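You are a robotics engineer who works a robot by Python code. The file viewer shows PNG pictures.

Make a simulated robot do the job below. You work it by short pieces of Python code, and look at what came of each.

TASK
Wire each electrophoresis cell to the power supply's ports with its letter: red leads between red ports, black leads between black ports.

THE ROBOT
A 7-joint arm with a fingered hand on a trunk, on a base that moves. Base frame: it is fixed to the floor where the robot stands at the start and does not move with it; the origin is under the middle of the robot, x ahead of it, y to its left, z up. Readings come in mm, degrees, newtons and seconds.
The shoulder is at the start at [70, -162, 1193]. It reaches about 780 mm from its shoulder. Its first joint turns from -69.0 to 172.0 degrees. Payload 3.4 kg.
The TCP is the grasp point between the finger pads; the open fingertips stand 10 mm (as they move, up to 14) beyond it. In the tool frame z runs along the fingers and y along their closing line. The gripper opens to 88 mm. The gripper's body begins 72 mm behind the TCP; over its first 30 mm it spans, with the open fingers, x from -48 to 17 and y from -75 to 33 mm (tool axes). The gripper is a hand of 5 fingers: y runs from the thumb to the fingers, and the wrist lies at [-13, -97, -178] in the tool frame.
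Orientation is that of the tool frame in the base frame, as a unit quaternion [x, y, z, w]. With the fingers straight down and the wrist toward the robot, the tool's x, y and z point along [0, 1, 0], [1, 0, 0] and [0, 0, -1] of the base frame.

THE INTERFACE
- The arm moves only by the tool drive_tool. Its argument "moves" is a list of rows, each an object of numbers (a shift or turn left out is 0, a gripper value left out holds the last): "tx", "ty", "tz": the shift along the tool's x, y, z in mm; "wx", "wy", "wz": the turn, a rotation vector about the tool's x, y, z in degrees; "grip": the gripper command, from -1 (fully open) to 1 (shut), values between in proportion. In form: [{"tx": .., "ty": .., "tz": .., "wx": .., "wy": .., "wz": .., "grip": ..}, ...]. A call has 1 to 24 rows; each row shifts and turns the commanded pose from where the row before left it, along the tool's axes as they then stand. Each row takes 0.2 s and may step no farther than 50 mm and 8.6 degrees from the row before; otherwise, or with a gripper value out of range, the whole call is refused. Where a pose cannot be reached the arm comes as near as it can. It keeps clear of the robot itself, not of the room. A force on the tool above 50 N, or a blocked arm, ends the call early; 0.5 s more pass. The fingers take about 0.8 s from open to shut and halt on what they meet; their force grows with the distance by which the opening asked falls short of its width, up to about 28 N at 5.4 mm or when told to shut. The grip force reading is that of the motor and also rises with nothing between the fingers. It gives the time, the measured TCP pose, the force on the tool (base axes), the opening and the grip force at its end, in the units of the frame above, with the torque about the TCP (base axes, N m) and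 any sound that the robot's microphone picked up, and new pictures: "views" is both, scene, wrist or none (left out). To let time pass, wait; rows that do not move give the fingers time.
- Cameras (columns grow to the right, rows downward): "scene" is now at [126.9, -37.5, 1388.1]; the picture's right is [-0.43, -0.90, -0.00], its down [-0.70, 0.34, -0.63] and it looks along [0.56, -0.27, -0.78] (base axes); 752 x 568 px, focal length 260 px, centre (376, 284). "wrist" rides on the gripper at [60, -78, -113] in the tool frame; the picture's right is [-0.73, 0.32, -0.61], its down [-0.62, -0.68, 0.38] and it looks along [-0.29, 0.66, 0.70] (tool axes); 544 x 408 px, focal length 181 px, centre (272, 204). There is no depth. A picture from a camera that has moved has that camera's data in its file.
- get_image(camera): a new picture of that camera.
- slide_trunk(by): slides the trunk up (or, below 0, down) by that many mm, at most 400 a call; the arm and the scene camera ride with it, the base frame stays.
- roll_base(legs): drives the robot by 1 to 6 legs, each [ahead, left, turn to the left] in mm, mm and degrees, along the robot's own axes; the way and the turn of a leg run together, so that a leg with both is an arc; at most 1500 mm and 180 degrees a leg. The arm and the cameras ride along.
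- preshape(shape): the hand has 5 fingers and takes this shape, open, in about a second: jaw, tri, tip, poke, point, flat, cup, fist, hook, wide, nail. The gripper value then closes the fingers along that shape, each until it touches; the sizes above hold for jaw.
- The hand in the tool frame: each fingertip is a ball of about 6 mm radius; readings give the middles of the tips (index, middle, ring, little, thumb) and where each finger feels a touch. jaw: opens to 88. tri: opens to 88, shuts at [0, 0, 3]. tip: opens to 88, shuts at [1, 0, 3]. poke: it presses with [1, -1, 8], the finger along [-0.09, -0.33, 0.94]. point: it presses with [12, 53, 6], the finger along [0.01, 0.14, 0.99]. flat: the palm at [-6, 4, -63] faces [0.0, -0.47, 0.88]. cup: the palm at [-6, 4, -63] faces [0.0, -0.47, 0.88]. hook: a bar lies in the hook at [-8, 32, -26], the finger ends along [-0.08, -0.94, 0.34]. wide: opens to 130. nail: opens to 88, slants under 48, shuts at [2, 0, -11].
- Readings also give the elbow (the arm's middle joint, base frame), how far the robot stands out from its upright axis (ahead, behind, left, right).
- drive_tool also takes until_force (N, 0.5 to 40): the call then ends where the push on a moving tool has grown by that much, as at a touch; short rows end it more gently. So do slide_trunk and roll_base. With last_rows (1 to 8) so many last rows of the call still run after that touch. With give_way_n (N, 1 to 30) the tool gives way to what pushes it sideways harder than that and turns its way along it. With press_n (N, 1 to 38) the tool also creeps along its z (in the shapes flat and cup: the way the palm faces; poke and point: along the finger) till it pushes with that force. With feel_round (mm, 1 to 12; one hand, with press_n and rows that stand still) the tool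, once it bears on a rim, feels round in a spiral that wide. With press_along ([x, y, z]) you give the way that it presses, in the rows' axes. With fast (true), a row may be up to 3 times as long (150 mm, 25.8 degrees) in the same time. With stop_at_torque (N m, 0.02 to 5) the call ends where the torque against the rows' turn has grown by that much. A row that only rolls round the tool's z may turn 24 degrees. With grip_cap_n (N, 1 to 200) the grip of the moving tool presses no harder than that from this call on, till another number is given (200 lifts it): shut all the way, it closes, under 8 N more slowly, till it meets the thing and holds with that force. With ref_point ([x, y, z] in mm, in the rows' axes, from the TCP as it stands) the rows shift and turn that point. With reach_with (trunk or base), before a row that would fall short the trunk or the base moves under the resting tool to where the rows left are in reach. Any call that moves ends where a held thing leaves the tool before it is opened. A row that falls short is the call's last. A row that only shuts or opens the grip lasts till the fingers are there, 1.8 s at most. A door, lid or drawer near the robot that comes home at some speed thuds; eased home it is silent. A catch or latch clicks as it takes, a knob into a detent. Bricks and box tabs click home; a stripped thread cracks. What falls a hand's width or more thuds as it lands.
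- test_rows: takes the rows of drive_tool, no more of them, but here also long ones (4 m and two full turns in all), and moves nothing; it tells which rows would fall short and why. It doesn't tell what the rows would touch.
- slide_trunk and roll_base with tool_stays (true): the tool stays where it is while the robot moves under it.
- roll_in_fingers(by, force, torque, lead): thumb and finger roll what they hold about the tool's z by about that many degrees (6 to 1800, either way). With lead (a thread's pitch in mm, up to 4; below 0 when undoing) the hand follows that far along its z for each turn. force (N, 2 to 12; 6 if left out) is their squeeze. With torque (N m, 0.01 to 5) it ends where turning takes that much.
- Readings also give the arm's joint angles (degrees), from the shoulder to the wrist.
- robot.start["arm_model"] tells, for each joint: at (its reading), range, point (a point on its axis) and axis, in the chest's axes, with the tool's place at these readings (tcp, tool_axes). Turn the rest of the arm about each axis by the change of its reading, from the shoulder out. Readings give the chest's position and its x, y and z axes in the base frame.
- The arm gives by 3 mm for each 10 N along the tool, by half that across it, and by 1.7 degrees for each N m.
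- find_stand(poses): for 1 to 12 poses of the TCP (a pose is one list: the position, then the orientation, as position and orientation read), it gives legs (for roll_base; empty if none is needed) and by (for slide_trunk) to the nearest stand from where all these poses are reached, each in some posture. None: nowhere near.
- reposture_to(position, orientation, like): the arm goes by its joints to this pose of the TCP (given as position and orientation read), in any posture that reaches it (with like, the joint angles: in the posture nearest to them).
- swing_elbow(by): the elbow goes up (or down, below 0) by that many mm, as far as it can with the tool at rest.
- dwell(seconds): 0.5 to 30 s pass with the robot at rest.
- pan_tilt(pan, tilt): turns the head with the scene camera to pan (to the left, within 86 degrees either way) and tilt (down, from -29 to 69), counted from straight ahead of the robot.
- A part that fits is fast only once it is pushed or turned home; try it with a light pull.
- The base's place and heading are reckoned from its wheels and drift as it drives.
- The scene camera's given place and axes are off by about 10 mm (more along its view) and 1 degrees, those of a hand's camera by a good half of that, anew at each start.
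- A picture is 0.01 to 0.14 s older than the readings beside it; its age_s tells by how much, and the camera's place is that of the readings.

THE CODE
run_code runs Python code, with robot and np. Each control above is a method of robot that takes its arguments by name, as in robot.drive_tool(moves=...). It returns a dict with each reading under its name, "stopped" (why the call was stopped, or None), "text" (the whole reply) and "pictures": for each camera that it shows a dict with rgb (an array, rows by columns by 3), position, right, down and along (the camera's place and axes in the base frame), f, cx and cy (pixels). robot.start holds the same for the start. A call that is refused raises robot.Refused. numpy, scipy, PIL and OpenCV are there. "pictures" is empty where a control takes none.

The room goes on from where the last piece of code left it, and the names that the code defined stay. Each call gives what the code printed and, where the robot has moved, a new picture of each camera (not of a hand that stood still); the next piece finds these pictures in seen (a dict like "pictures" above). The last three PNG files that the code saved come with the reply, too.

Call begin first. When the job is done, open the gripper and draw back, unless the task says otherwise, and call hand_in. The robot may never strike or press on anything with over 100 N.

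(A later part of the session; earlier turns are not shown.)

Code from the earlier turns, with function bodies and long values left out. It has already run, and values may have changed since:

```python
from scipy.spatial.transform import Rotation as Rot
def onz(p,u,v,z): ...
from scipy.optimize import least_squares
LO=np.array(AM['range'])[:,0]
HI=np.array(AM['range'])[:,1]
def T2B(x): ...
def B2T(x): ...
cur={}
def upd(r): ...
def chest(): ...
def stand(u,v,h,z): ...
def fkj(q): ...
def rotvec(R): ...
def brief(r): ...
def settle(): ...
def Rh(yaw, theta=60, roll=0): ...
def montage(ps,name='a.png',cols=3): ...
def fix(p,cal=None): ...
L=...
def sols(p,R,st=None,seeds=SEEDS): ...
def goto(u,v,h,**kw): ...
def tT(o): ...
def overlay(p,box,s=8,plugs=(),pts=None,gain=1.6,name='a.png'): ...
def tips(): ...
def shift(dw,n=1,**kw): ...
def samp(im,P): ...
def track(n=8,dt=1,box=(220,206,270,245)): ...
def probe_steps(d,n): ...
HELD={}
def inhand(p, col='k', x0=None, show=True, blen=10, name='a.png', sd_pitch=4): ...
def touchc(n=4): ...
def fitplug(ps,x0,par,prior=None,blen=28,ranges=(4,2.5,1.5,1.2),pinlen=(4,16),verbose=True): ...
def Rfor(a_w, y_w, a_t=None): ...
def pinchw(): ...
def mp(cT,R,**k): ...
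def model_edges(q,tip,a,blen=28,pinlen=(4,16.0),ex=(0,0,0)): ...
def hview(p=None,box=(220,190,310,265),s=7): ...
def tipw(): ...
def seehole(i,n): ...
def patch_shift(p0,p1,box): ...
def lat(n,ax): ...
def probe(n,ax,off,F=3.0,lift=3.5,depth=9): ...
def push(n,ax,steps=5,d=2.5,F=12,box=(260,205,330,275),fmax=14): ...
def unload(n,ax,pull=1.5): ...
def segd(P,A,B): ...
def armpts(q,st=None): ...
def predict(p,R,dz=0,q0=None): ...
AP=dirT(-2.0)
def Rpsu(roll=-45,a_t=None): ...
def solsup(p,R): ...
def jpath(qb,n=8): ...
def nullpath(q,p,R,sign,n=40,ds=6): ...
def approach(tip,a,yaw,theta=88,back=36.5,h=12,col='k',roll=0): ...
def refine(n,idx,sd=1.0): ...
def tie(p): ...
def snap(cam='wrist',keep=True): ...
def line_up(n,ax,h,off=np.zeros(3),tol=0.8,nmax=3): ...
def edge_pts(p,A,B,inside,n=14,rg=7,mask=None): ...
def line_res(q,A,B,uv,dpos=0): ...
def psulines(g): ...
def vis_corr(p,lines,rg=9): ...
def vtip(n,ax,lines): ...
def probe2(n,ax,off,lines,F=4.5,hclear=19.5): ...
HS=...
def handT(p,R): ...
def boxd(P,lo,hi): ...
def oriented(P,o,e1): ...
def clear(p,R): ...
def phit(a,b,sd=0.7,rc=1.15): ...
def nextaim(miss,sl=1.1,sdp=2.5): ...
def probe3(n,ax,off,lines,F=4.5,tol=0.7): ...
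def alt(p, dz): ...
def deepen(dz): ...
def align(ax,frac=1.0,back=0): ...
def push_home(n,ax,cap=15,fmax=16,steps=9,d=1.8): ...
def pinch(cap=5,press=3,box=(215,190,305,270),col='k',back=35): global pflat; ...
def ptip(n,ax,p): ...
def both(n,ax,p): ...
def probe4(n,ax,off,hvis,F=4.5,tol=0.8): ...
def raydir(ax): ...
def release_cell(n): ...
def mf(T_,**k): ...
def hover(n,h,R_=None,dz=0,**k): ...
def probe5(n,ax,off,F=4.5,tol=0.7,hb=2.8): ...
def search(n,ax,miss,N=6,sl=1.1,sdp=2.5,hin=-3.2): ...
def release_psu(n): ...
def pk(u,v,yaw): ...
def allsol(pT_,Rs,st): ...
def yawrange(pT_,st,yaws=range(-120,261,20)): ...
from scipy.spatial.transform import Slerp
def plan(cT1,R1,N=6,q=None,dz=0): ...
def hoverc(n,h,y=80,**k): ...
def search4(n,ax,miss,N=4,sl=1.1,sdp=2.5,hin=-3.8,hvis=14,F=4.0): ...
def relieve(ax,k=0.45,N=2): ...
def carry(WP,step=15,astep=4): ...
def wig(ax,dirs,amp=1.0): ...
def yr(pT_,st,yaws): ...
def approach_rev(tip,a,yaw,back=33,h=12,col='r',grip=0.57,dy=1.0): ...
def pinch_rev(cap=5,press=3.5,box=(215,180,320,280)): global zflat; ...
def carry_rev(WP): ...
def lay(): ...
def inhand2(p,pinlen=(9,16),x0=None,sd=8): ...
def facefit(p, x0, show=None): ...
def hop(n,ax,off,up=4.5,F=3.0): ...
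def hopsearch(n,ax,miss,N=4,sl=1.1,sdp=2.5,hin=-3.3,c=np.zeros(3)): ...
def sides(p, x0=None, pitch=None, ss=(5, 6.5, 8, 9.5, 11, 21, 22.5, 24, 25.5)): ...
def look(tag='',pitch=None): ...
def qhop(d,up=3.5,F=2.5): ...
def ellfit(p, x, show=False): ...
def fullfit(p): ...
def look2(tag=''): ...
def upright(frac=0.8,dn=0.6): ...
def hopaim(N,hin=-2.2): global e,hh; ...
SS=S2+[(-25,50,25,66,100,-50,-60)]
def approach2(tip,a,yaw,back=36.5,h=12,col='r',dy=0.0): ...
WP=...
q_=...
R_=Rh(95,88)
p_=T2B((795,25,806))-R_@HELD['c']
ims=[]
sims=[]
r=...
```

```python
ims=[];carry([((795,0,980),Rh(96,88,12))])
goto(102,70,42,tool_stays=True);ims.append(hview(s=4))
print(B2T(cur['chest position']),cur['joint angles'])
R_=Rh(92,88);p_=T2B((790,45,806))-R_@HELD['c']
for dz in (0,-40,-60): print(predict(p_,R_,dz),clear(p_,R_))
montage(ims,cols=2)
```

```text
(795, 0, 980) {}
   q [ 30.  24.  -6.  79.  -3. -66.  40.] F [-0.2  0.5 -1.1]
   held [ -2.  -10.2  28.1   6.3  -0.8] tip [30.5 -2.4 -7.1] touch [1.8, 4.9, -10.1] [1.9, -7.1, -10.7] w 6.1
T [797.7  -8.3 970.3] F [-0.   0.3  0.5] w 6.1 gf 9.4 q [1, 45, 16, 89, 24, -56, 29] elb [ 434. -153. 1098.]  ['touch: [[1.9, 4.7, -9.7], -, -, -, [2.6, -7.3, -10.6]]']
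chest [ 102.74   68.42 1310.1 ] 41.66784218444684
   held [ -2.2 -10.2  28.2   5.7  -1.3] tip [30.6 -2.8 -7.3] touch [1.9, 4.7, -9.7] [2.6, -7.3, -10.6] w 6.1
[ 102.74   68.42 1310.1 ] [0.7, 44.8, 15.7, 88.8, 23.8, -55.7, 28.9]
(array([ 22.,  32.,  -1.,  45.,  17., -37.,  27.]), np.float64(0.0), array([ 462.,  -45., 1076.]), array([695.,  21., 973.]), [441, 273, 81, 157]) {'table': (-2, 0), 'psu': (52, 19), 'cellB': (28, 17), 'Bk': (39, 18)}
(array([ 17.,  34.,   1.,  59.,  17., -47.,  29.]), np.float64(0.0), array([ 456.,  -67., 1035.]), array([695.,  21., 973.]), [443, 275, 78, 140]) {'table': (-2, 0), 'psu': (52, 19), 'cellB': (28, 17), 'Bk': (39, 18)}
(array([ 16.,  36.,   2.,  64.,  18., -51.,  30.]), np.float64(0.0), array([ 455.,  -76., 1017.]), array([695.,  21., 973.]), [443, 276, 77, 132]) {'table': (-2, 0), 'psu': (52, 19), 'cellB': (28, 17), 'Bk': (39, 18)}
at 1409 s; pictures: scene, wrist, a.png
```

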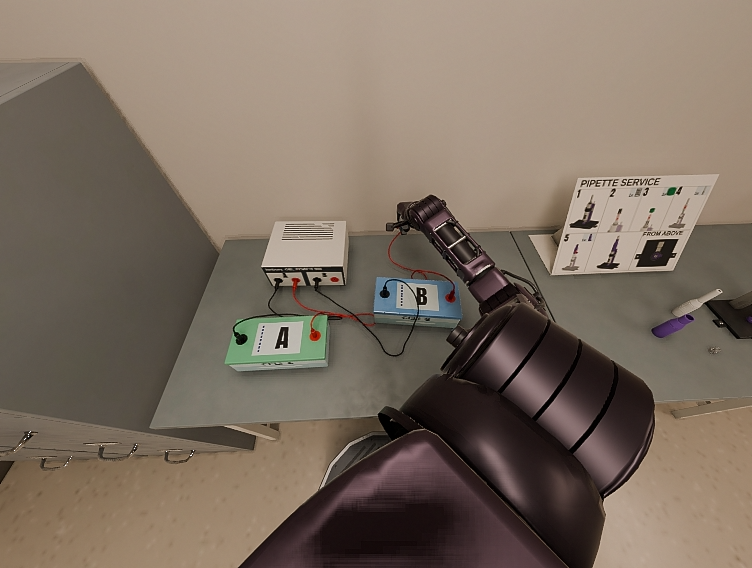

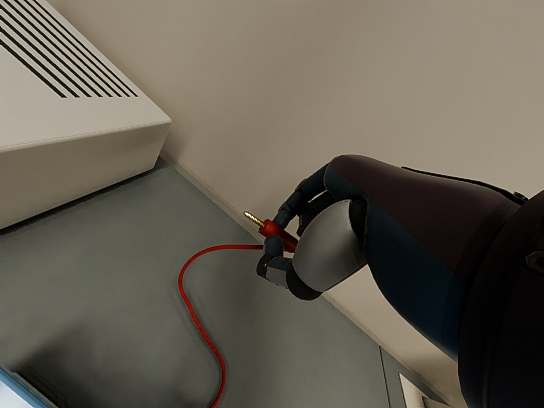

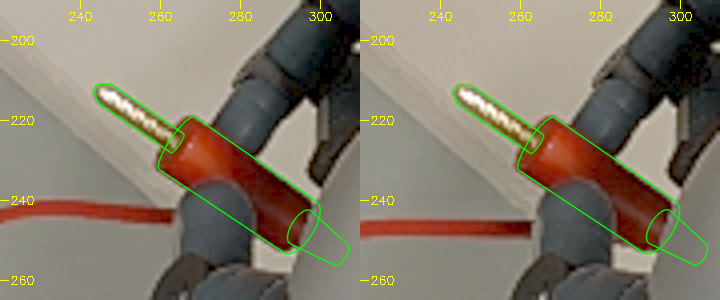

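```python
import inspect
from PIL import Image
pw=robot.get_image(camera='wrist')['pictures']['wrist'];ps_=robot.get_image(camera='scene')['pictures']['scene']
Image.fromarray(pw['rgb']).resize((1088,816),Image.LANCZOS).save('w.png')
Image.fromarray(ps_['rgb']).crop((150,60,600,400)).resize((1350,1020),Image.LANCZOS).save('s.png')
print(B2T(cur['p']),cur['joint angles'],cur['width'])
```

```text
[797.75  -8.29 970.3 ] [0.7, 44.8, 15.7, 88.8, 23.8, -55.7, 28.9] 6.1
at 1409 s; pictures: w.png, s.png
```

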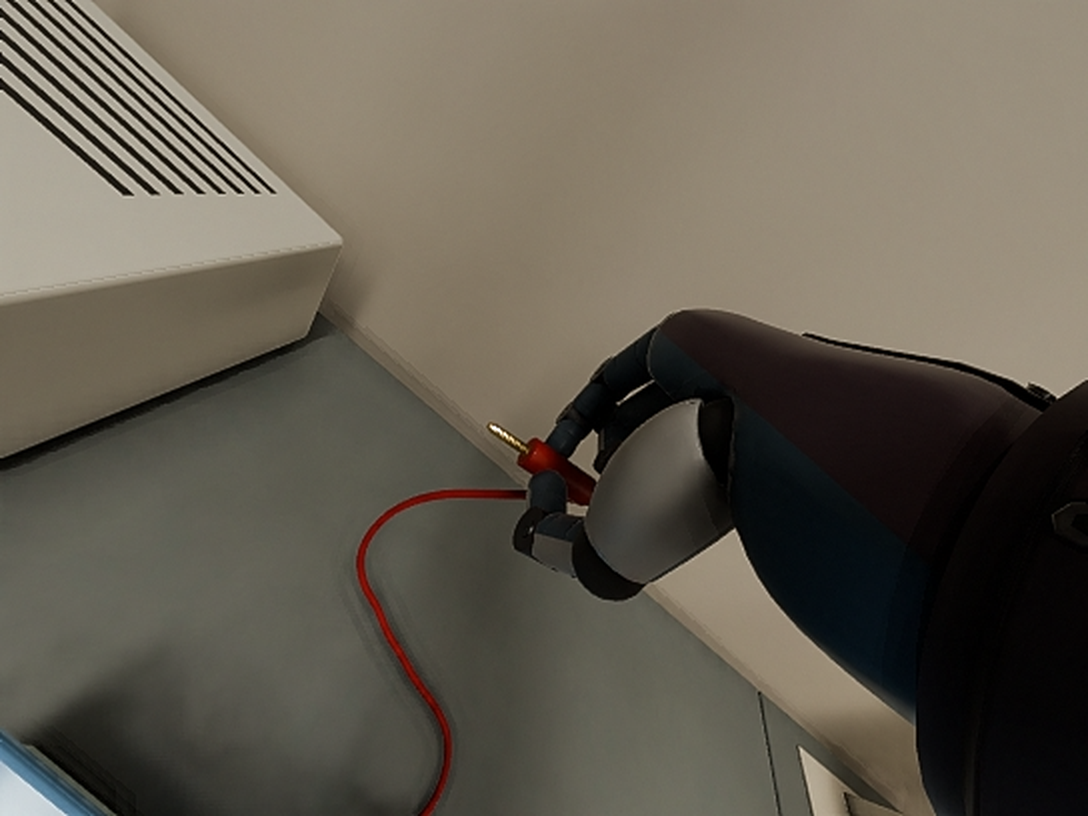

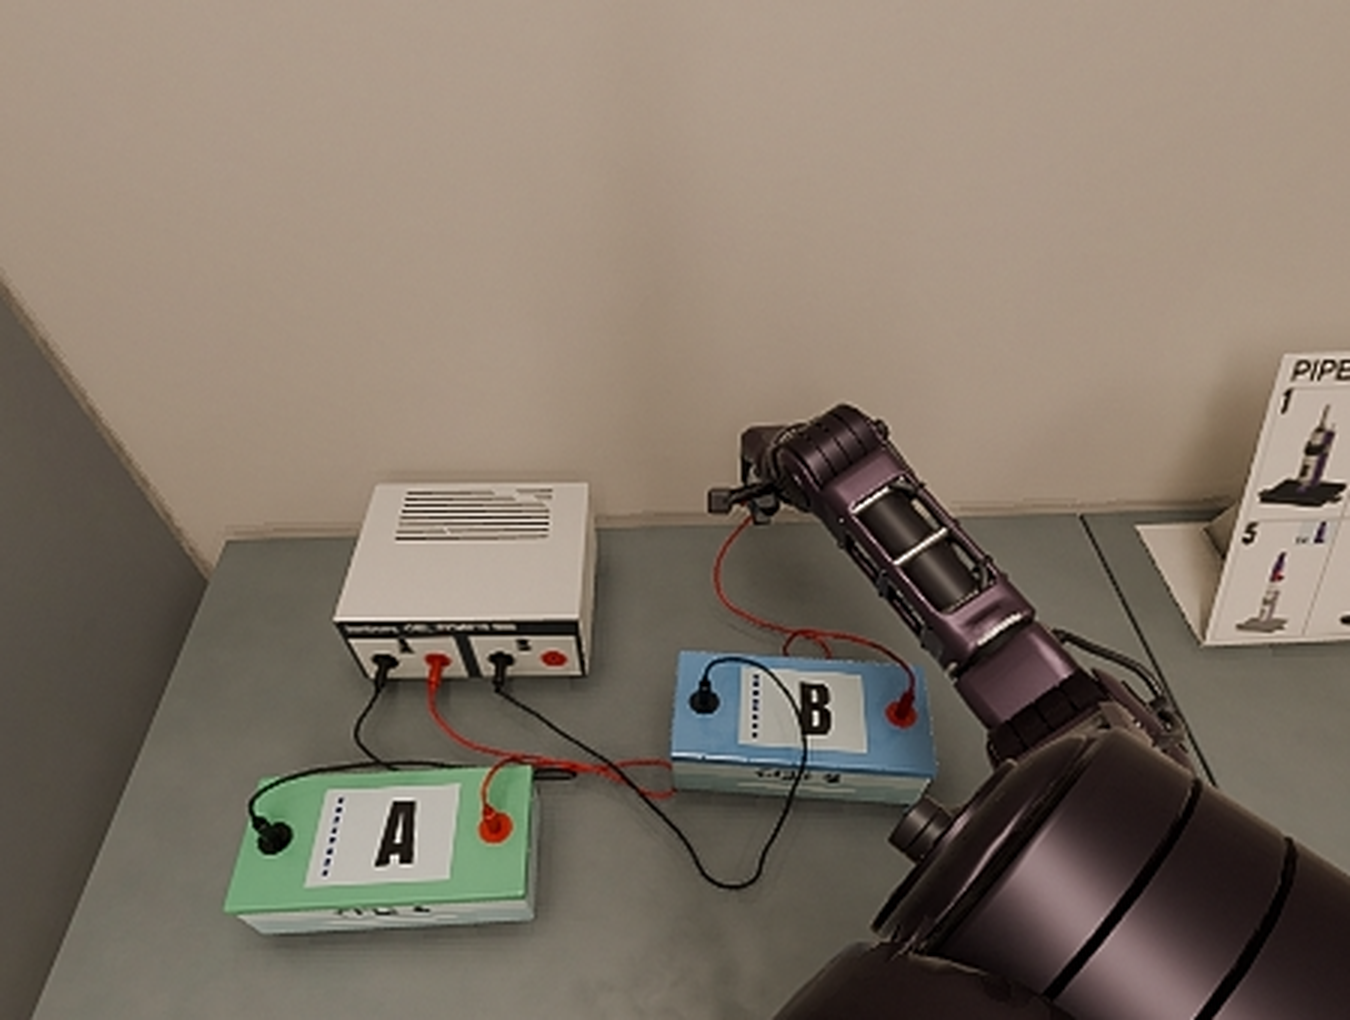

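```python
print(B2T(cur['elbow']),B2T(cur['chest position']))
for c_ in [(800,60,900),(800,60,850),(800,60,812)]:
    R_=Rh(92,88,0);p_=T2B(c_)-R_@HELD['c']
    print(c_,clear(p_,R_),predict(p_,R_),predict(p_,R_,-40))
pw=snap();q=fix(pw)
for uv in [(260,247),(220,248),(190,260),(181,280),(190,310),(210,345),(222,370),(215,405)]:
    print(uv,B2T(onz(q,*uv,802)).round(0))
ps_=snap('scene');q=fix(ps_)
for uv in [(750,520),(725,545),(716,580),(730,610),(770,625),(800,635),(785,650),(830,650),(860,640),(905,670)]:
    print(uv,B2T(onz(q,150+uv[0]/3,60+uv[1]/3,802)).round(0))
```

```text
[ 433.77 -153.32 1097.7 ] [ 102.74   68.42 1310.1 ]
(800, 60, 900) {} (array([ 19.,  37.,   0.,  67.,  18., -57.,  31.]), np.float64(0.0), array([ 466.,  -73., 1086.]), array([ 705.,   36., 1067.]), [455, 303, 155, 192]) (array([ 19.,  40.,   1.,  75.,  20., -65.,  32.]), np.float64(0.0), array([ 471.,  -83., 1054.]), array([ 705.,   36., 1067.]), [455, 301, 149, 172])
(800, 60, 850) {'table': (42, 0), 'psu': (58, 19), 'cellB': (55, 14)} (array([ 22.,  34.,  -1.,  55.,  16., -47.,  30.]), np.float64(0.0), array([ 466.,  -53., 1081.]), array([ 705.,   36., 1017.]), [441, 281, 114, 178]) (array([ 19.,  36.,  -0.,  65.,  18., -55.,  31.]), np.float64(0.0), array([ 466.,  -69., 1044.]), array([ 705.,   36., 1017.]), [441, 281, 109, 159])
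(800, 60, 812) {'table': (4, 0), 'psu': (38, 19), 'cellB': (38, 17), 'Bk': (46, 18)} (array([ 26.,  31.,  -3.,  41.,  16., -37.,  27.]), np.float64(0.0), array([ 473.,  -30., 1083.]), array([705.,  36., 979.]), [432, 266, 85, 173]) (array([ 21.,  34.,  -1.,  56.,  16., -47.,  30.]), np.float64(0.0), array([ 466.,  -54., 1041.]), array([705.,  36., 979.]), [434, 268, 80, 153])
(260, 247) [936. -71. 802.]
(220, 248) [878.  -7. 802.]
(190, 260) [833.  18. 802.]
(181, 280) [805.  11. 802.]
(190, 310) [783. -21. 802.]
(210, 345) [766. -65. 802.]
(222, 370) [752. -92. 802.]
(215, 405) [726. -99. 802.]
(750, 520) [932. -33. 802.]
(725, 545) [891.   2. 802.]
(716, 580) [835.  18. 802.]
(730, 610) [789.   6. 802.]
(770, 625) [764. -37. 802.]
(800, 635) [748. -69. 802.]
(785, 650) [728. -49. 802.]
(830, 650) [725. -99. 802.]
(860, 640) [ 737. -135.  802.]
(905, 670) [ 694. -176.  802.]
at 1409 s; pictures: none, as the robot has not moved
```

```python
ims=[]
for c_ in [(805,40,950),(810,65,900),(810,65,860)]:
    R_=Rh(92,88,6 if c_[2]>920 else 0);p_=T2B(c_)-R_@HELD['c'];print(c_,clear(p_,R_))
    mp(c_,R_,step=15,astep=4);p=snap();ims.append(overlay(p,(100,130,400,408),2,gain=1.6,name=None))
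montage(ims,cols=3)
```

```text
(805, 40, 950) {}
T [807.8  39.6 938. ] F [1.1 0.5 0.5] w 6.0 gf 9.9 q [14, 39, 7, 79, 17, -60, 32] elb [ 454.  -97. 1084.]  ['touch: [[1.8, 5.1, -10.4], -, -, -, [2.0, -6.8, -11.1]]']
   err [ 0.6  1.7 -1.5] [-0.1  0.1 -0.1]
(810, 65, 900) {}
T [809.8  61.7 889.4] F [-0.3 -0.3  0. ] w 6.0 gf 10.6 q [22, 36, 2, 65, 17, -57, 29] elb [ 466.  -58. 1088.]  ['touch: [[1.8, 5.6, -9.6], -, -, -, [2.2, -6.6, -11.4]]']
   err [-1.3 -1.1  0. ] [ 0.1 -0.1 -0.1]
(810, 65, 860) {'table': (52, 0)}
T [812.6  62.5 849.9] F [-0.2  0.8  1.1] w 6.0 gf 9.6 q [24, 33, 1, 54, 16, -48, 27] elb [ 472.  -45. 1084.]  ['touch: [[1.9, 5.0, -10.8], -, -, -, [1.6, -6.9, -11.5]]']
   err [ 1.5 -0.3  0.5] [ 0.1 -0.1 -0.1]
at 1412 s; pictures: scene, wrist, a.png
```

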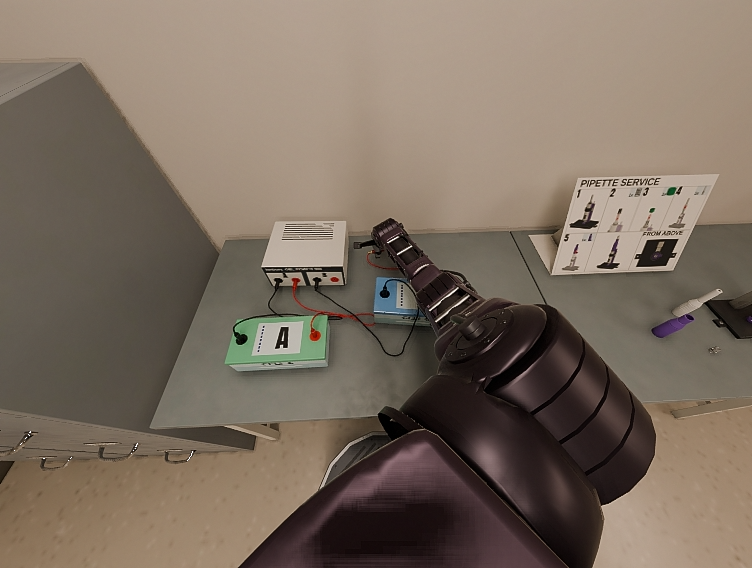

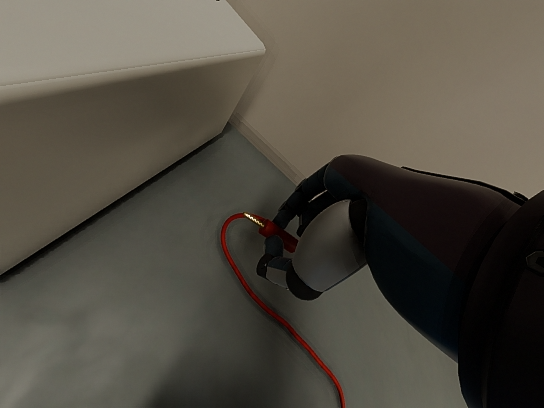

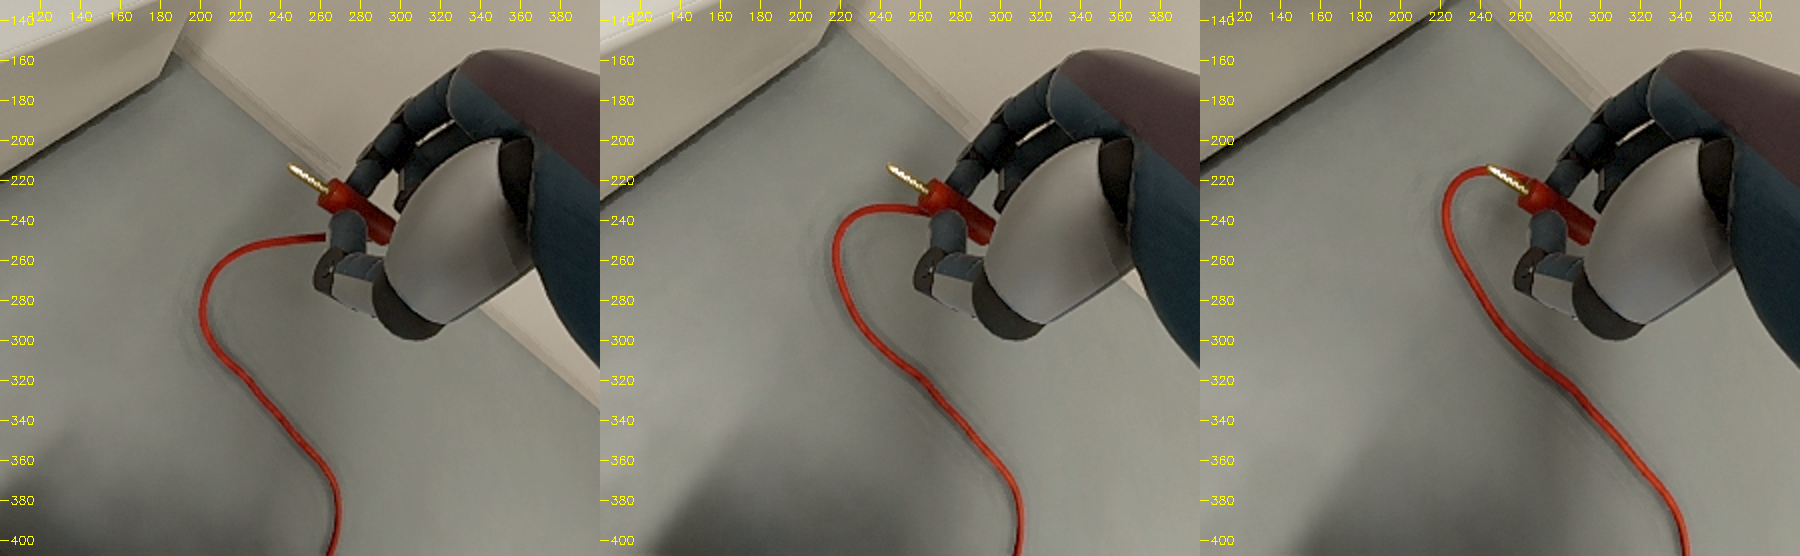

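```python
pw=snap();q=fix(pw)
for uv in [(245,214),(228,219),(222,235),(228,262),(250,295),(290,330),(325,365),(343,400)]:
    print(uv,B2T(onz(q,*uv,802)).round(0))
overlay(pw,(190,160,350,320),6,gain=2.2,name='w.png')
ps_=snap('scene');overlay(ps_,(330,200,460,310),8,gain=1.6,name='s.png');
```

```text
(245, 214) [848.  81. 802.]
(228, 219) [830.  93. 802.]
(222, 235) [813.  89. 802.]
(228, 262) [796.  71. 802.]
(250, 295) [783.  38. 802.]
(290, 330) [777. -13. 802.]
(325, 365) [768. -64. 802.]
(343, 400) [752. -93. 802.]
at 1412 s; pictures: w.png, s.png
```

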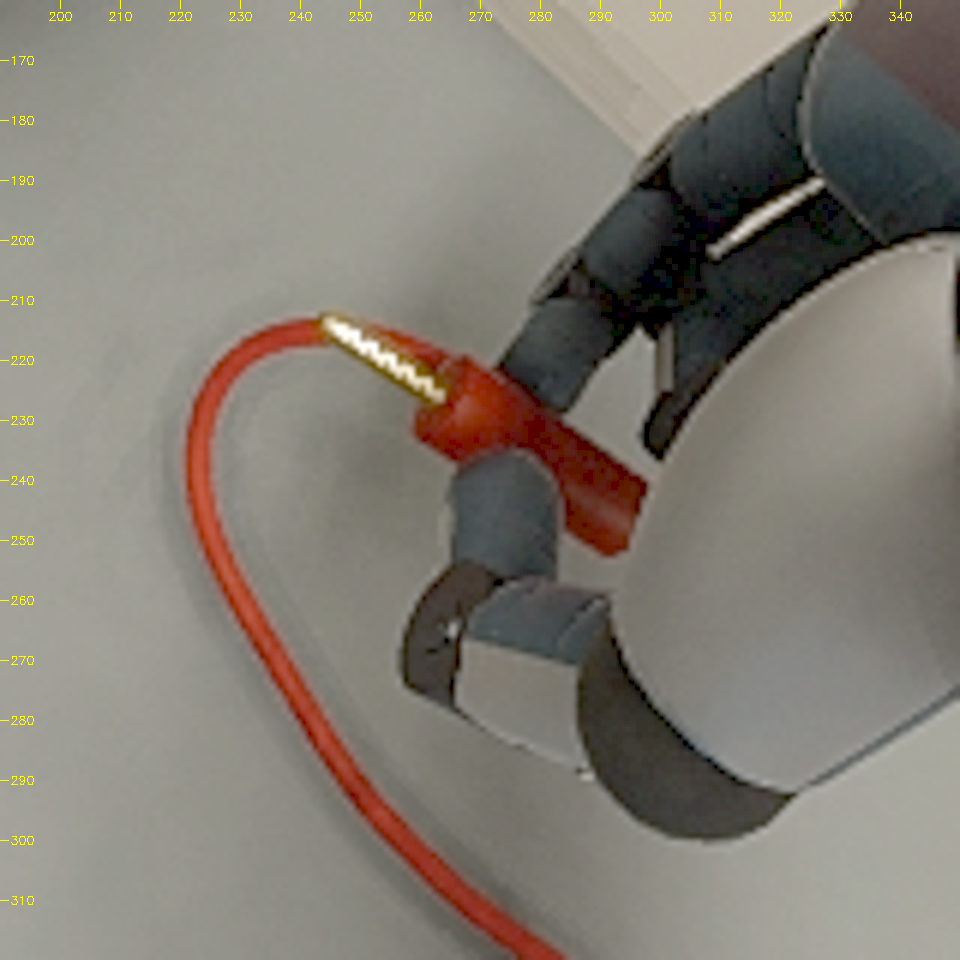

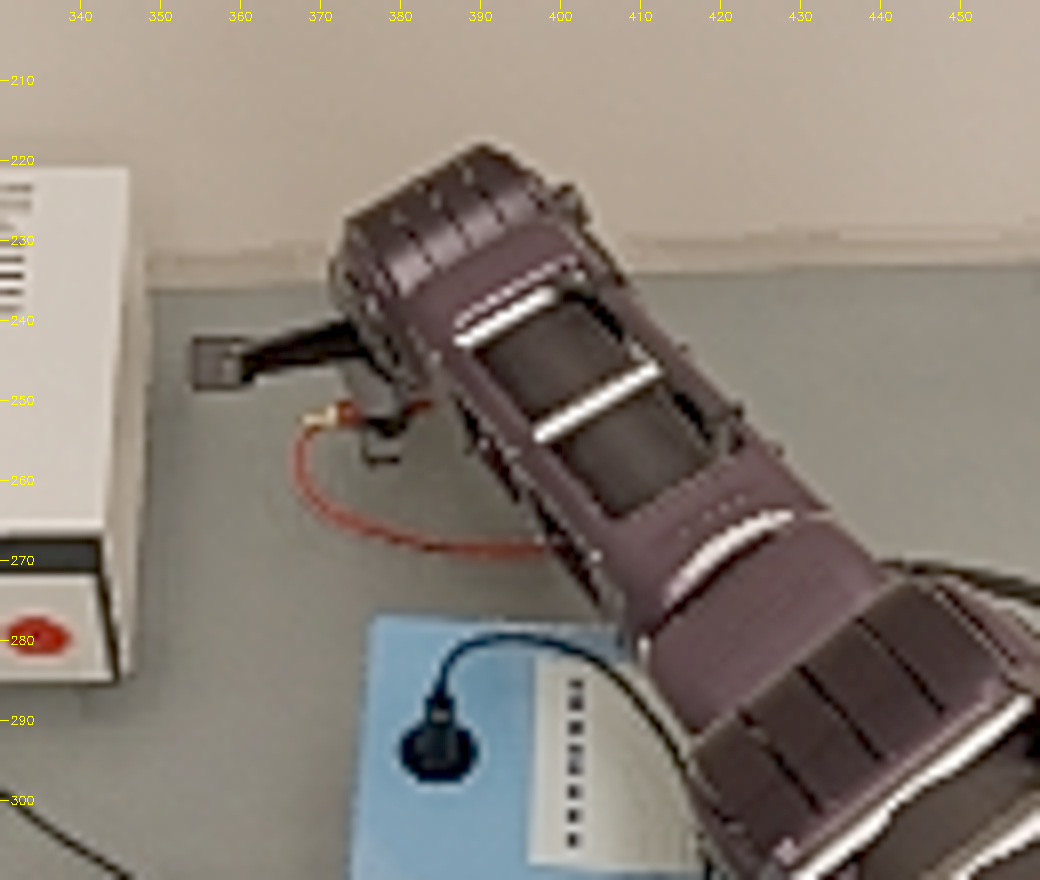

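```python
print(cur['fingertips'],LO,HI)
for yaw in (60,45,30,20,10):
  for c_ in [(845,20,812),(845,-30,812)]:
    R_=Rh(yaw,88,0);p_=T2B(c_)-R_@HELD['c']
    print(yaw,c_,clear(p_,R_),predict(p_,R_))
```

```text
[[2.9, 7.4, -9.9], [-7.7, -2.4, -49.4], [-21.0, -4.6, -55.3], [-31.2, -4.4, -59.5], [2.1, -11.1, -11.7]] [ -66.  -23. -147.    2. -164.  -81. -172.] [170. 147. 147. 144. 164.  81. 172.]
60 (845, 20, 812) {'table': (4, 0), 'psu': (39, 19), 'wall': (33, 2)} (array([ 46.,  27.,  37.,   8., -44., -31.,  57.]), np.float64(22.4), array([ 522.,   16., 1141.]), array([733.,  37., 986.]), [434, 278, 113, 207])
60 (845, -30, 812) {'table': (4, 0), 'wall': (33, 2)} (array([ 44.,  32.,  35.,   7., -35., -29.,  50.]), np.float64(20.2), array([ 525.,   -9., 1144.]), array([734.,  -9., 986.]), [468, 307, 127, 178])
45 (845, 20, 812) {'table': (4, 0), 'psu': (31, 19), 'wall': (37, 2)} (array([ 39.,  23.,  33.,  27., -37., -50.,  67.]), np.float64(44.2), array([ 495.,   24., 1106.]), array([731.,  45., 993.]), [419, 258, 107, 207])
45 (845, -30, 812) {'table': (4, 0), 'wall': (37, 2)} (array([ 36.,  26.,  38.,  27., -35., -47.,  61.]), np.float64(40.6), array([ 495.,    1., 1105.]), array([732.,  -1., 990.]), [449, 283, 117, 176])
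30 (845, 20, 812) {'table': (4, 0), 'psu': (29, 19), 'wall': (43, 2)} (array([ 40.,  23.,  23.,  27., -32., -61.,  83.]), np.float64(56.8), array([ 498.,   28., 1111.]), array([ 735.,   64., 1003.]), [412, 255, 117, 223])
30 (845, -30, 812) {'table': (4, 0), 'wall': (43, 2)} (array([ 37.,  27.,  26.,  27., -31., -58.,  79.]), np.float64(51.9), array([ 499.,    4., 1109.]), array([ 737.,   18., 1000.]), [443, 280, 120, 192])
20 (845, 20, 812) {'table': (4, 0), 'psu': (31, 19), 'wall': (27, 19)} (array([ 39.,  23.,  20.,  29., -29., -69.,  91.]), np.float64(68.9), array([ 498.,   29., 1110.]), array([ 736.,   72., 1010.]), [409, 253, 122, 230])
20 (845, -30, 812) {'table': (4, 0), 'wall': (27, 19)} (array([ 37.,  27.,  22.,  29., -27., -66.,  88.]), np.float64(63.3), array([ 498.,    5., 1108.]), array([ 739.,   27., 1007.]), [440, 278, 123, 200])
10 (845, 20, 812) {'table': (4, 0), 'psu': (36, 19), 'wall': (11, 19)} (array([ 39.,  23.,  19.,  32., -28., -77.,  99.]), np.float64(82.6), array([ 494.,   30., 1107.]), array([ 736.,   77., 1016.]), [406, 251, 126, 233])
10 (845, -30, 812) {'table': (4, 0), 'wall': (11, 19)} (array([ 36.,  27.,  21.,  33., -26., -74.,  95.]), np.float64(76.5), array([ 495.,    6., 1105.]), array([ 740.,   33., 1014.]), [437, 275, 126, 204])
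at 1412 s; pictures: none, as the robot has not moved
```

```python
print(HS)
hv=hview(box=(225,195,315,270));Image.fromarray(hv).save('a.png');print(HELD)
n='PBr';ax=AP
for roll in (-45,-35,-55):
  for h in (0,-8,-12,-15,-19):
    R_=Rpsu(roll);p_=L[n]-AP*h-R_@HELD['tip'];print(roll,h,clear(p_,R_),predict(p_,R_)[:2])
```

```text
[[   3.     7.   -10.     7. ]
 [   4.    20.   -17.     8. ]
 [   6.    30.   -38.     9. ]
 [  10.    14.   -70.    11. ]
 [  -7.     5.   -28.     8. ]
 [  -9.    26.   -25.     9. ]
 [ -21.     3.   -33.     8. ]
 [ -23.    26.   -29.     9. ]
 [ -33.     0.   -37.     8. ]
 [ -37.    21.   -35.     9. ]
 [ -38.    10.   -72.    11. ]
 [ -36.   -10.   -90.    12. ]
 [   2.   -14.   -12.     8.5]
 [   3.   -32.   -18.    10. ]
 [   4.   -42.   -42.    12. ]
 [   3.   -30.   -68.    16. ]
 [ -10.   -45.  -100.    28. ]
 [ -13.   -65.  -135.    38. ]
 [ -13.   -97.  -178.    45. ]
 [  62.   -82.  -118.    18. ]]
   held [ -2.4 -10.2  28.8   6.6  -1.9] tip [31.2 -3.4 -6.9] touch [1.9, 5.0, -10.8] [1.6, -6.9, -11.5] w 6.0
{'c': array([  2.59,  -1.01, -10.56]), 'x': array([ -2.44, -10.16,  28.8 ,   6.59,  -1.94]), 'tip': array([31.18, -3.42, -6.86]), 'a': array([ 0.99, -0.03,  0.11]), 'col': 'r', 'box': (215, 192, 275, 250)}
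-45 0 {'table': (22, 5), 'psu': (17, 14), 'PBk': (31, 13)} (array([ 29.,  -1.,  35.,  67., -10., -81., 108.]), np.float64(20.3))
-45 -8 {'table': (22, 5), 'psu': (9, 14), 'PBk': (31, 13)} (array([ 29.,   2.,  33.,  64.,  -8., -81., 109.]), np.float64(16.3))
-45 -12 {'table': (22, 5), 'psu': (5, 14), 'PBk': (31, 13)} (array([ 30.,   2.,  32.,  63.,  -7., -81., 110.]), np.float64(14.0))
-45 -15 {'table': (22, 5), 'psu': (2, 14), 'PBk': (31, 13)} (array([ 30.,   3.,  32.,  62.,  -7., -81., 110.]), np.float64(12.1))
-45 -19 {'table': (22, 5), 'psu': (-2, 14), 'PBk': (31, 13)} (array([ 31.,   4.,  31.,  60.,  -6., -81., 110.]), np.float64(9.4))
-35 0 {'table': (26, 1), 'psu': (17, 14), 'PBk': (26, 13)} (array([ 35.,  -6.,  44.,  63., -31., -81., 105.]), np.float64(11.7))
-35 -8 {'table': (26, 1), 'psu': (9, 14), 'PBk': (26, 13)} (array([ 36.,  -4.,  40.,  60., -28., -81., 108.]), np.float64(12.3))
-35 -12 {'table': (26, 1), 'psu': (5, 14), 'PBk': (26, 13)} (array([ 36.,  -2.,  38.,  59., -26., -81., 109.]), np.float64(12.2))
-35 -15 {'table': (26, 1), 'psu': (2, 14), 'PBk': (26, 13)} (array([ 36.,  -1.,  37.,  57., -25., -81., 110.]), np.float64(11.9))
-35 -19 {'table': (26, 1), 'psu': (-2, 14), 'PBk': (26, 13)} (array([ 36.,   0.,  35.,  56., -23., -81., 111.]), np.float64(11.2))
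-55 0 {'table': (17, 5), 'psu': (17, 14), 'cellB': (56, 11), 'Bk': (57, 17), 'PBk': (35, 12)} (array([ 24.,   4.,  31.,  68.,   8., -81., 109.]), np.float64(8.1))
-55 -8 {'table': (17, 5), 'psu': (9, 14), 'cellB': (57, 11), 'Bk': (59, 17), 'PBk': (35, 12)} (array([ 25.,   5.,  32.,  65.,   7., -81., 108.]), np.float64(4.1))
-55 -12 {'table': (17, 5), 'psu': (5, 14), 'cellB': (57, 11), 'PBk': (35, 12)} (array([ 26.,   5.,  32.,  64.,   7., -81., 107.]), np.float64(1.9))
-55 -15 {'table': (17, 5), 'psu': (2, 14), 'cellB': (57, 11), 'PBk': (35, 12)} (array([ 27.,   5.,  33.,  63.,   6., -81., 107.]), np.float64(0.1))
-55 -19 {'table': (17, 5), 'psu': (-2, 14), 'cellB': (58, 11), 'PBk': (35, 12)} (array([ 28.,   6.,  33.,  61.,   7., -80., 107.]), np.float64(0.0))
at 1412 s; pictures: a.png
```

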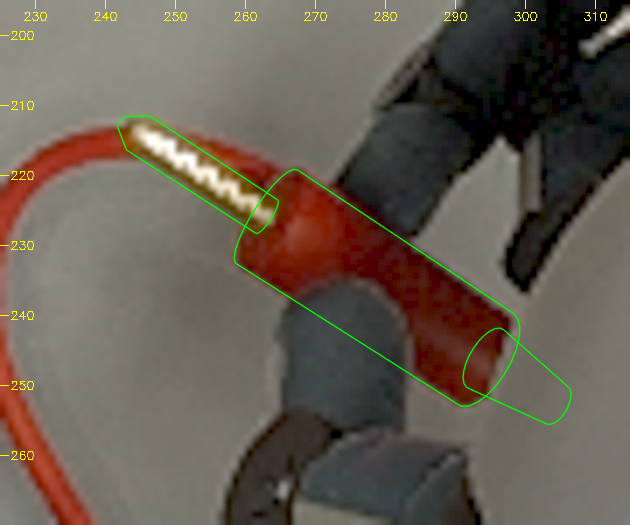

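```python
n='PBr'
for roll in (-45,-55):
  R_=Rpsu(roll)
  for dz in (-40,0,40,80):
    for h in (35,-17):
      p_=L[n]-AP*h-R_@HELD['tip'];print('roll',roll,'dz',dz,'h',h)
      try: print(sols(p_,R_,dz))
      except Exception as e: print(e)
```

```text
roll -45 dz -40 h 35
cannot unpack non-iterable int object
roll -45 dz -40 h -17
cannot unpack non-iterable int object
roll -45 dz 0 h 35
cannot unpack non-iterable int object
roll -45 dz 0 h -17
cannot unpack non-iterable int object
roll -45 dz 40 h 35
cannot unpack non-iterable int object
roll -45 dz 40 h -17
cannot unpack non-iterable int object
roll -45 dz 80 h 35
cannot unpack non-iterable int object
roll -45 dz 80 h -17
cannot unpack non-iterable int object
roll -55 dz -40 h 35
cannot unpack non-iterable int object
roll -55 dz -40 h -17
cannot unpack non-iterable int object
roll -55 dz 0 h 35
cannot unpack non-iterable int object
roll -55 dz 0 h -17
cannot unpack non-iterable int object
roll -55 dz 40 h 35
cannot unpack non-iterable int object
roll -55 dz 40 h -17
cannot unpack non-iterable int object
roll -55 dz 80 h 35
cannot unpack non-iterable int object
roll -55 dz 80 h -17
cannot unpack non-iterable int object
at 1412 s; pictures: none, as the robot has not moved
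```

```python
c0,C0=chest()
for roll in (-45,-55):
  R_=Rpsu(roll)
  for dz in (-40,0,40,80):
    for h in (35,-17):
      p_=L[n]-AP*h-R_@HELD['tip'];s_=sols(p_,R_,(c0+[0,0,dz],C0));print('roll',roll,'dz',dz,'h',h,[(m,q.astype(int).tolist(),e.tolist()) for m,q,e in s_[:2]])
R_=cur['R']
for q_,e_ in nullpath(cur['joint angles'],cur['p'],R_,1,n=12,ds=12): print(q_.round(0),e_.round(0))
print()
for q_,e_ in nullpath(cur['joint angles'],cur['p'],R_,-1,n=12,ds=12): print(q_.round(0),e_.round(0))
```

```text
roll -45 dz -40 h 35 [(27.0, [57, 54, -90, 85, -113, 54, -2], [545.0, -63.0, 1155.0]), (1.0, [23, 40, -30, 85, 44, -80, 159], [474.0, -65.0, 1051.0])]
roll -45 dz -40 h -17 [(36.0, [70, 49, -111, 70, -93, 44, -15], [560.0, -26.0, 1185.0]), (28.0, [58, 50, -88, 70, -104, 53, -17], [547.0, -43.0, 1153.0])]
roll -45 dz 0 h 35 [(36.0, [65, 48, -111, 77, -105, 40, 0], [553.0, -28.0, 1203.0]), (30.0, [50, 49, -86, 77, -114, 51, -6], [534.0, -51.0, 1167.0])]
roll -45 dz 0 h -17 [(36.0, [65, 44, -110, 61, -89, 40, -20], [552.0, -7.0, 1198.0]), (30.0, [52, 45, -83, 61, -105, 51, -22], [535.0, -27.0, 1164.0])]
roll -45 dz 40 h 35 [(37.0, [59, 43, -110, 67, -103, 36, -5], [542.0, -11.0, 1216.0]), (33.0, [45, 44, -82, 67, -115, 48, -11], [520.0, -35.0, 1180.0])]
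roll -45 dz 40 h -17 [(23.0, [59, 38, -110, 48, -81, 36, -29], [537.0, 17.0, 1207.0]), (23.0, [47, 38, -78, 48, -105, 48, -30], [519.0, -2.0, 1176.0])]
roll -45 dz 80 h 35 [(30.0, [54, 37, -110, 55, -95, 31, -14], [525.0, 12.0, 1226.0]), (30.0, [40, 37, -78, 55, -113, 44, -19], [503.0, -12.0, 1193.0])]
roll -45 dz 80 h -17 [(0.0, [52, 27, -109, 25, -65, 36, -48], [504.0, 56.0, 1205.0]), (0.0, [37, 11, 25, 25, -1, -57, 113], [461.0, 77.0, 1166.0])]
roll -55 dz -40 h 35 [(33.0, [42, 56, -72, 87, -115, 48, -9], [525.0, -94.0, 1131.0]), (26.0, [74, 54, -121, 87, -104, 28, 3], [560.0, -55.0, 1199.0])]
roll -55 dz -40 h -17 [(37.0, [68, 52, -110, 72, -86, 33, -22], [557.0, -48.0, 1181.0]), (37.0, [68, 52, -110, 72, -87, 33, -22], [557.0, -48.0, 1181.0])]
roll -55 dz 0 h 35 [(37.0, [38, 51, -70, 78, -115, 44, -13], [515.0, -81.0, 1147.0])]
roll -55 dz 0 h -17 [(36.0, [63, 47, -111, 62, -79, 28, -30], [550.0, -27.0, 1196.0]), (36.0, [63, 47, -111, 62, -78, 28, -30], [550.0, -27.0, 1197.0])]
roll -55 dz 40 h 35 [(41.0, [35, 46, -68, 68, -114, 40, -20], [503.0, -62.0, 1163.0]), (35.0, [58, 46, -112, 68, -97, 22, -10], [541.0, -28.0, 1216.0])]
roll -55 dz 40 h -17 [(24.0, [57, 41, -110, 49, -66, 26, -43], [537.0, -3.0, 1204.0]), (24.0, [58, 40, -112, 49, -65, 26, -44], [537.0, -1.0, 1206.0])]
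roll -55 dz 80 h 35 [(30.0, [53, 39, -114, 55, -80, 18, -27], [526.0, -3.0, 1226.0]), (30.0, [33, 39, -66, 55, -110, 36, -30], [489.0, -36.0, 1180.0])]
roll -55 dz 80 h -17 [(2.0, [49, 30, -105, 27, -50, 30, -64], [505.0, 35.0, 1200.0]), (2.0, [39, 29, -59, 27, -95, 40, -59], [489.0, 25.0, 1180.0])]
[ 25.  29.   9.  53.  11. -49.  21.] [ 468.  -28. 1078.]
[ 26.  25.  17.  53.   7. -49.  15.] [ 463.  -13. 1073.]
[ 27.  22.  26.  53.   2. -50.   9.] [ 460.    4. 1070.]
[ 30.  18.  34.  53.  -2. -50.   3.] [ 458.   21. 1070.]
[ 32.  15.  42.  53.  -7. -49.  -4.] [ 457.   38. 1072.]
[ 35.  12.  50.  53. -12. -48. -10.] [ 458.   54. 1077.]
[ 38.  10.  59.  53. -16. -47. -16.] [ 461.   70. 1083.]
[ 42.   8.  67.  53. -20. -46. -22.] [ 465.   83. 1092.]
[ 46.   7.  75.  53. -25. -44. -28.] [ 471.   95. 1103.]
[ 50.   6.  84.  53. -29. -42. -34.] [ 477.  105. 1115.]
[ 54.   6.  92.  53. -33. -40. -40.] [ 485.  113. 1128.]
[ 58.   6. 101.  53. -36. -37. -46.] [ 493.  118. 1142.]

[ 25.  37.  -8.  53.  20. -46.  33.] [ 480.  -54. 1094.]
[ 26.  40. -17.  53.  24. -44.  38.] [ 488.  -64. 1104.]
[ 28.  44. -26.  53.  27. -43.  44.] [ 495.  -71. 1115.]
[ 30.  47. -35.  53.  31. -41.  49.] [ 503.  -76. 1127.]
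[ 33.  49. -45.  53.  34. -39.  54.] [ 510.  -79. 1138.]
[ 37.  51. -55.  53.  37. -37.  59.] [ 517.  -80. 1149.]
[ 41.  53. -64.  53.  39. -35.  64.] [ 523.  -79. 1159.]
[ 45.  54. -74.  53.  41. -32.  68.] [ 529.  -77. 1169.]
[ 50.  54. -84.  53.  43. -30.  73.] [ 535.  -74. 1179.]
[ 54.  54. -93.  53.  45. -28.  77.] [ 540.  -70. 1188.]
[  59.   54. -103.   53.   46.  -26.   82.] [ 545.  -64. 1197.]
[  63.   53. -112.   53.   48.  -24.   87.] [ 550.  -57. 1205.]
at 1412 s; pictures: none, as the robot has not moved
```

```python
def scanq3(p,R,dz,q3s=(-10,-25,-40,-55,-70,-85,-100)):
    c,C=chest();c=c+[0,0,dz];out=[]
    for q3 in q3s:
        def f(x):
            q=np.r_[x[:2],q3,x[2:]];a,b,P,A=fkj(q);return np.r_[C.T@(p-c)-a,200*rotvec(C.T@R@b.T)]
        s=least_squares(f,[35,35,60,55,-55,145]);q=np.r_[s.x[:2],q3,s.x[2:]]
        out.append(q.round(0).astype(int).tolist() if s.cost<1 else None)
    return out
for roll in (-45,-52):
  R_=Rpsu(roll)
  for dz in (20,45):
    for h,z in ((32,75),(32,0),(-17,0)):
      p_=L[n]-AP*h-R_@HELD['tip']+[0,0,z];print('roll',roll,'dz',dz,'h',h,z);print('   ',scanq3(p_,R_,dz,(-10,-30,-50,-70)))
print([l for l in robot.dwell(seconds=0.5)['text'].split('\n') if 'trunk' in l or 'stands' in l])
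```

```text
roll -45 dz 20 h 32 75
    [[18, 28, -10, 87, 32, -92, 147], [24, 41, -30, 87, 46, -82, 160], [33, 49, -50, 87, 55, -72, 168], [45, 53, -70, 87, 62, -64, 173]]
roll -45 dz 20 h 32 0
    [[18, 23, -10, 72, 27, -79, 141], [22, 34, -30, 72, 41, -71, 152], [30, 41, -50, 72, 51, -63, 161], [40, 45, -70, 72, 60, -55, 167]]
roll -45 dz 20 h -17 0
    [[27, 23, -10, 55, 29, -74, 133], [31, 31, -30, 55, 44, -68, 142], [37, 37, -50, 55, 57, -61, 148], [45, 41, -70, 55, 69, -53, 153]]
roll -45 dz 45 h 32 75
    [[17, 26, -10, 83, 30, -88, 145], [23, 39, -30, 83, 44, -79, 157], [32, 47, -50, 83, 54, -69, 166], [43, 51, -70, 83, 61, -61, 172]]
roll -45 dz 45 h 32 0
    [[18, 21, -10, 65, 26, -73, 138], [22, 31, -30, 65, 40, -67, 149], [29, 38, -50, 65, 51, -59, 158], [39, 42, -70, 65, 61, -51, 164]]
roll -45 dz 45 h -17 0
    [[29, 21, -10, 46, 28, -68, 130], [32, 28, -30, 46, 44, -63, 138], [37, 33, -50, 46, 58, -56, 143], [44, 37, -70, 46, 71, -50, 147]]
roll -52 dz 20 h 32 75
    [[15, 31, -10, 88, 39, -84, 148], [21, 44, -30, 88, 51, -73, 159], [31, 52, -50, 88, 59, -63, 167], [43, 56, -70, 88, 65, -54, 172]]
roll -52 dz 20 h 32 0
    [[15, 26, -10, 73, 35, -72, 139], [19, 36, -30, 73, 47, -63, 150], [28, 44, -50, 73, 56, -54, 158], [38, 48, -70, 73, 64, -46, 165]]
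roll -52 dz 20 h -17 0
    [[25, 26, -10, 56, 38, -68, 131], [28, 34, -30, 56, 52, -61, 139], [34, 40, -50, 56, 64, -53, 145], [43, 43, -70, 56, 75, -46, 148]]
roll -52 dz 45 h 32 75
    [[15, 29, -10, 84, 37, -80, 145], [20, 42, -30, 84, 49, -70, 156], [29, 50, -50, 84, 58, -60, 164], [41, 54, -70, 84, 64, -52, 170]]
roll -52 dz 45 h 32 0
    [[16, 24, -10, 66, 34, -67, 136], [20, 33, -30, 66, 47, -59, 147], [27, 40, -50, 66, 57, -51, 155], [36, 44, -70, 66, 65, -43, 161]]
roll -52 dz 45 h -17 0
    [[27, 24, -10, 48, 37, -63, 127], [30, 31, -30, 48, 52, -57, 134], [35, 36, -50, 48, 65, -50, 139], [42, 39, -70, 48, 79, -43, 142]]
['trunk travel left (down, up): [-796.0, 144.0]', 'stands out: [564.0, 261.0, 261.0, 533.0]']
at 1413 s; pictures: scene, wrist
```

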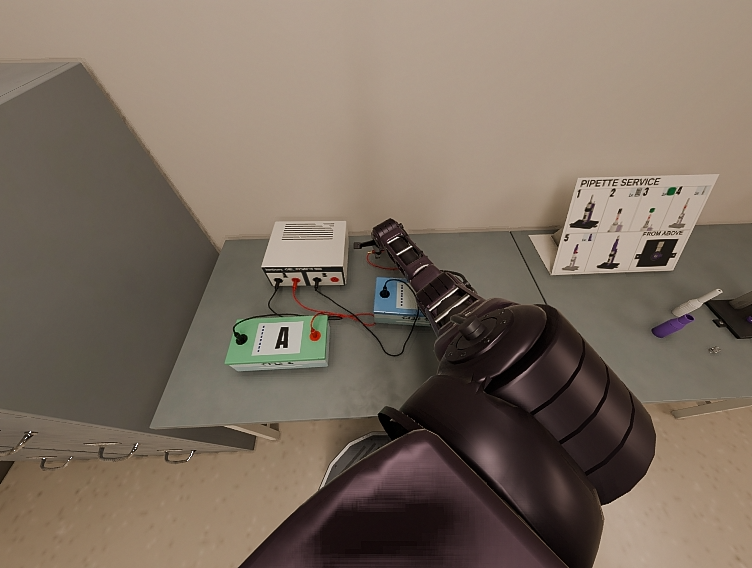

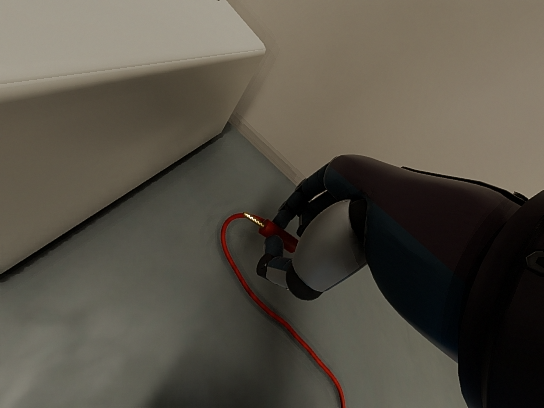

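```python
mp((790,70,900),Rh(92,88,0),step=15,astep=4)
r=upd(robot.slide_trunk(by=45));brief(r)
r=upd(robot.swing_elbow(by=35));brief(r);print(B2T(cur['chest position']))
Rf=Rpsu(-50)
sl=Slerp([0,1],Rot.from_matrix(np.stack([cur['R'],Rf])))
WP=[((760,90,945),sl(0.15).as_matrix()),((725,115,945),sl(0.35).as_matrix()),((690,140,940),sl(0.55).as_matrix()),((665,165,930),sl(0.78).as_matrix()),((650,190,915),Rf)]
q=np.array(cur['joint angles'])
for c_,R_ in WP:
    p_=T2B(c_)-R_@HELD['c'];o=predict(p_,R_,0,q);q=o[0];print(c_,o,clear(p_,R_),'tip',B2T(p_+R_@HELD['tip']).round(0))
Image.fromarray(hview()).save('a.png')
```

```text
T [790.9  69.2 891.2] F [ 0.5 -0.1  0.4] w 6.0 gf 9.9 q [18, 35, 3, 72, 15, -60, 31] elb [ 457.  -65. 1077.]  ['touch: [[2.1, 5.1, -10.0], -, -, -, [1.2, -6.7, -11.5]]']
   err [-0.2  1.4  1.8] [-0.3  0.2  0.3]
T [788.3  67.1 935.3] F [ 0.5 -0.2 -0.7] w 6.0 gf 9.4 q [17, 35, 2, 72, 16, -61, 32] elb [ 455.  -67. 1122.]  ['touch: [[1.6, 4.8, -10.3], -, -, -, [2.0, -6.5, -10.8]]']
T [788.6  67.5 935.7] F [-0.5 -0.   0. ] w 6.0 gf 10.3 q [19, 45, -15, 72, 23, -56, 45] elb [ 474. -100. 1153.]  ['touch: [[1.7, 4.9, -9.4], -, -, -, [1.9, -6.8, -10.7]]']
[ 103.85   69.37 1354.3 ]
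(760, 90, 945) (array([ 17.,  41., -11.,  77.,  21., -67.,  60.]), np.float64(0.0), array([ 468.,  -90., 1136.]), array([ 677.,   68., 1118.]), [436, 306, 199, 239]) {} tip [763. 119. 945.]
(725, 115, 945) (array([ 16.,  36.,  -6.,  83.,  19., -79.,  77.]), np.float64(0.0), array([ 452.,  -73., 1118.]), array([ 657.,   91., 1125.]), [414, 287, 202, 244]) {'psu': (56, 12)} tip [737. 141. 948.]
(690, 140, 940) (array([ 17.,  41., -18.,  87.,  30., -81., 108.]), np.float64(4.3), array([ 464.,  -89., 1133.]), array([ 637.,  109., 1123.]), [392, 269, 206, 249]) {'psu': (40, 0), 'cellB': (58, 7), 'Bk': (50, 9)} tip [710. 160. 945.]
(665, 165, 930) (array([ 17.,  41., -21.,  88.,  38., -81., 133.]), np.float64(0.5), array([ 462.,  -86., 1130.]), array([ 625.,  119., 1114.]), [375, 251, 200, 249]) {'psu': (40, 1), 'cellB': (59, 9), 'Bk': (56, 10)} tip [692. 176. 934.]
(650, 190, 915) (array([ 14.,  34., -15.,  86.,  40., -80., 149.]), np.float64(0.0), array([ 441.,  -67., 1107.]), array([ 617.,  127., 1095.]), [357, 230, 186, 247]) {'psu': (56, 1), 'cellA': (58, 9)} tip [679. 190. 916.]
   held [ -2.4 -10.2  28.3   5.4  -2.1] tip [30.7 -3.5 -7.5] touch [1.7, 4.9, -9.4] [1.9, -6.8, -10.7] w 6.0
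at 1416 s; pictures: scene, wrist, a.png
```

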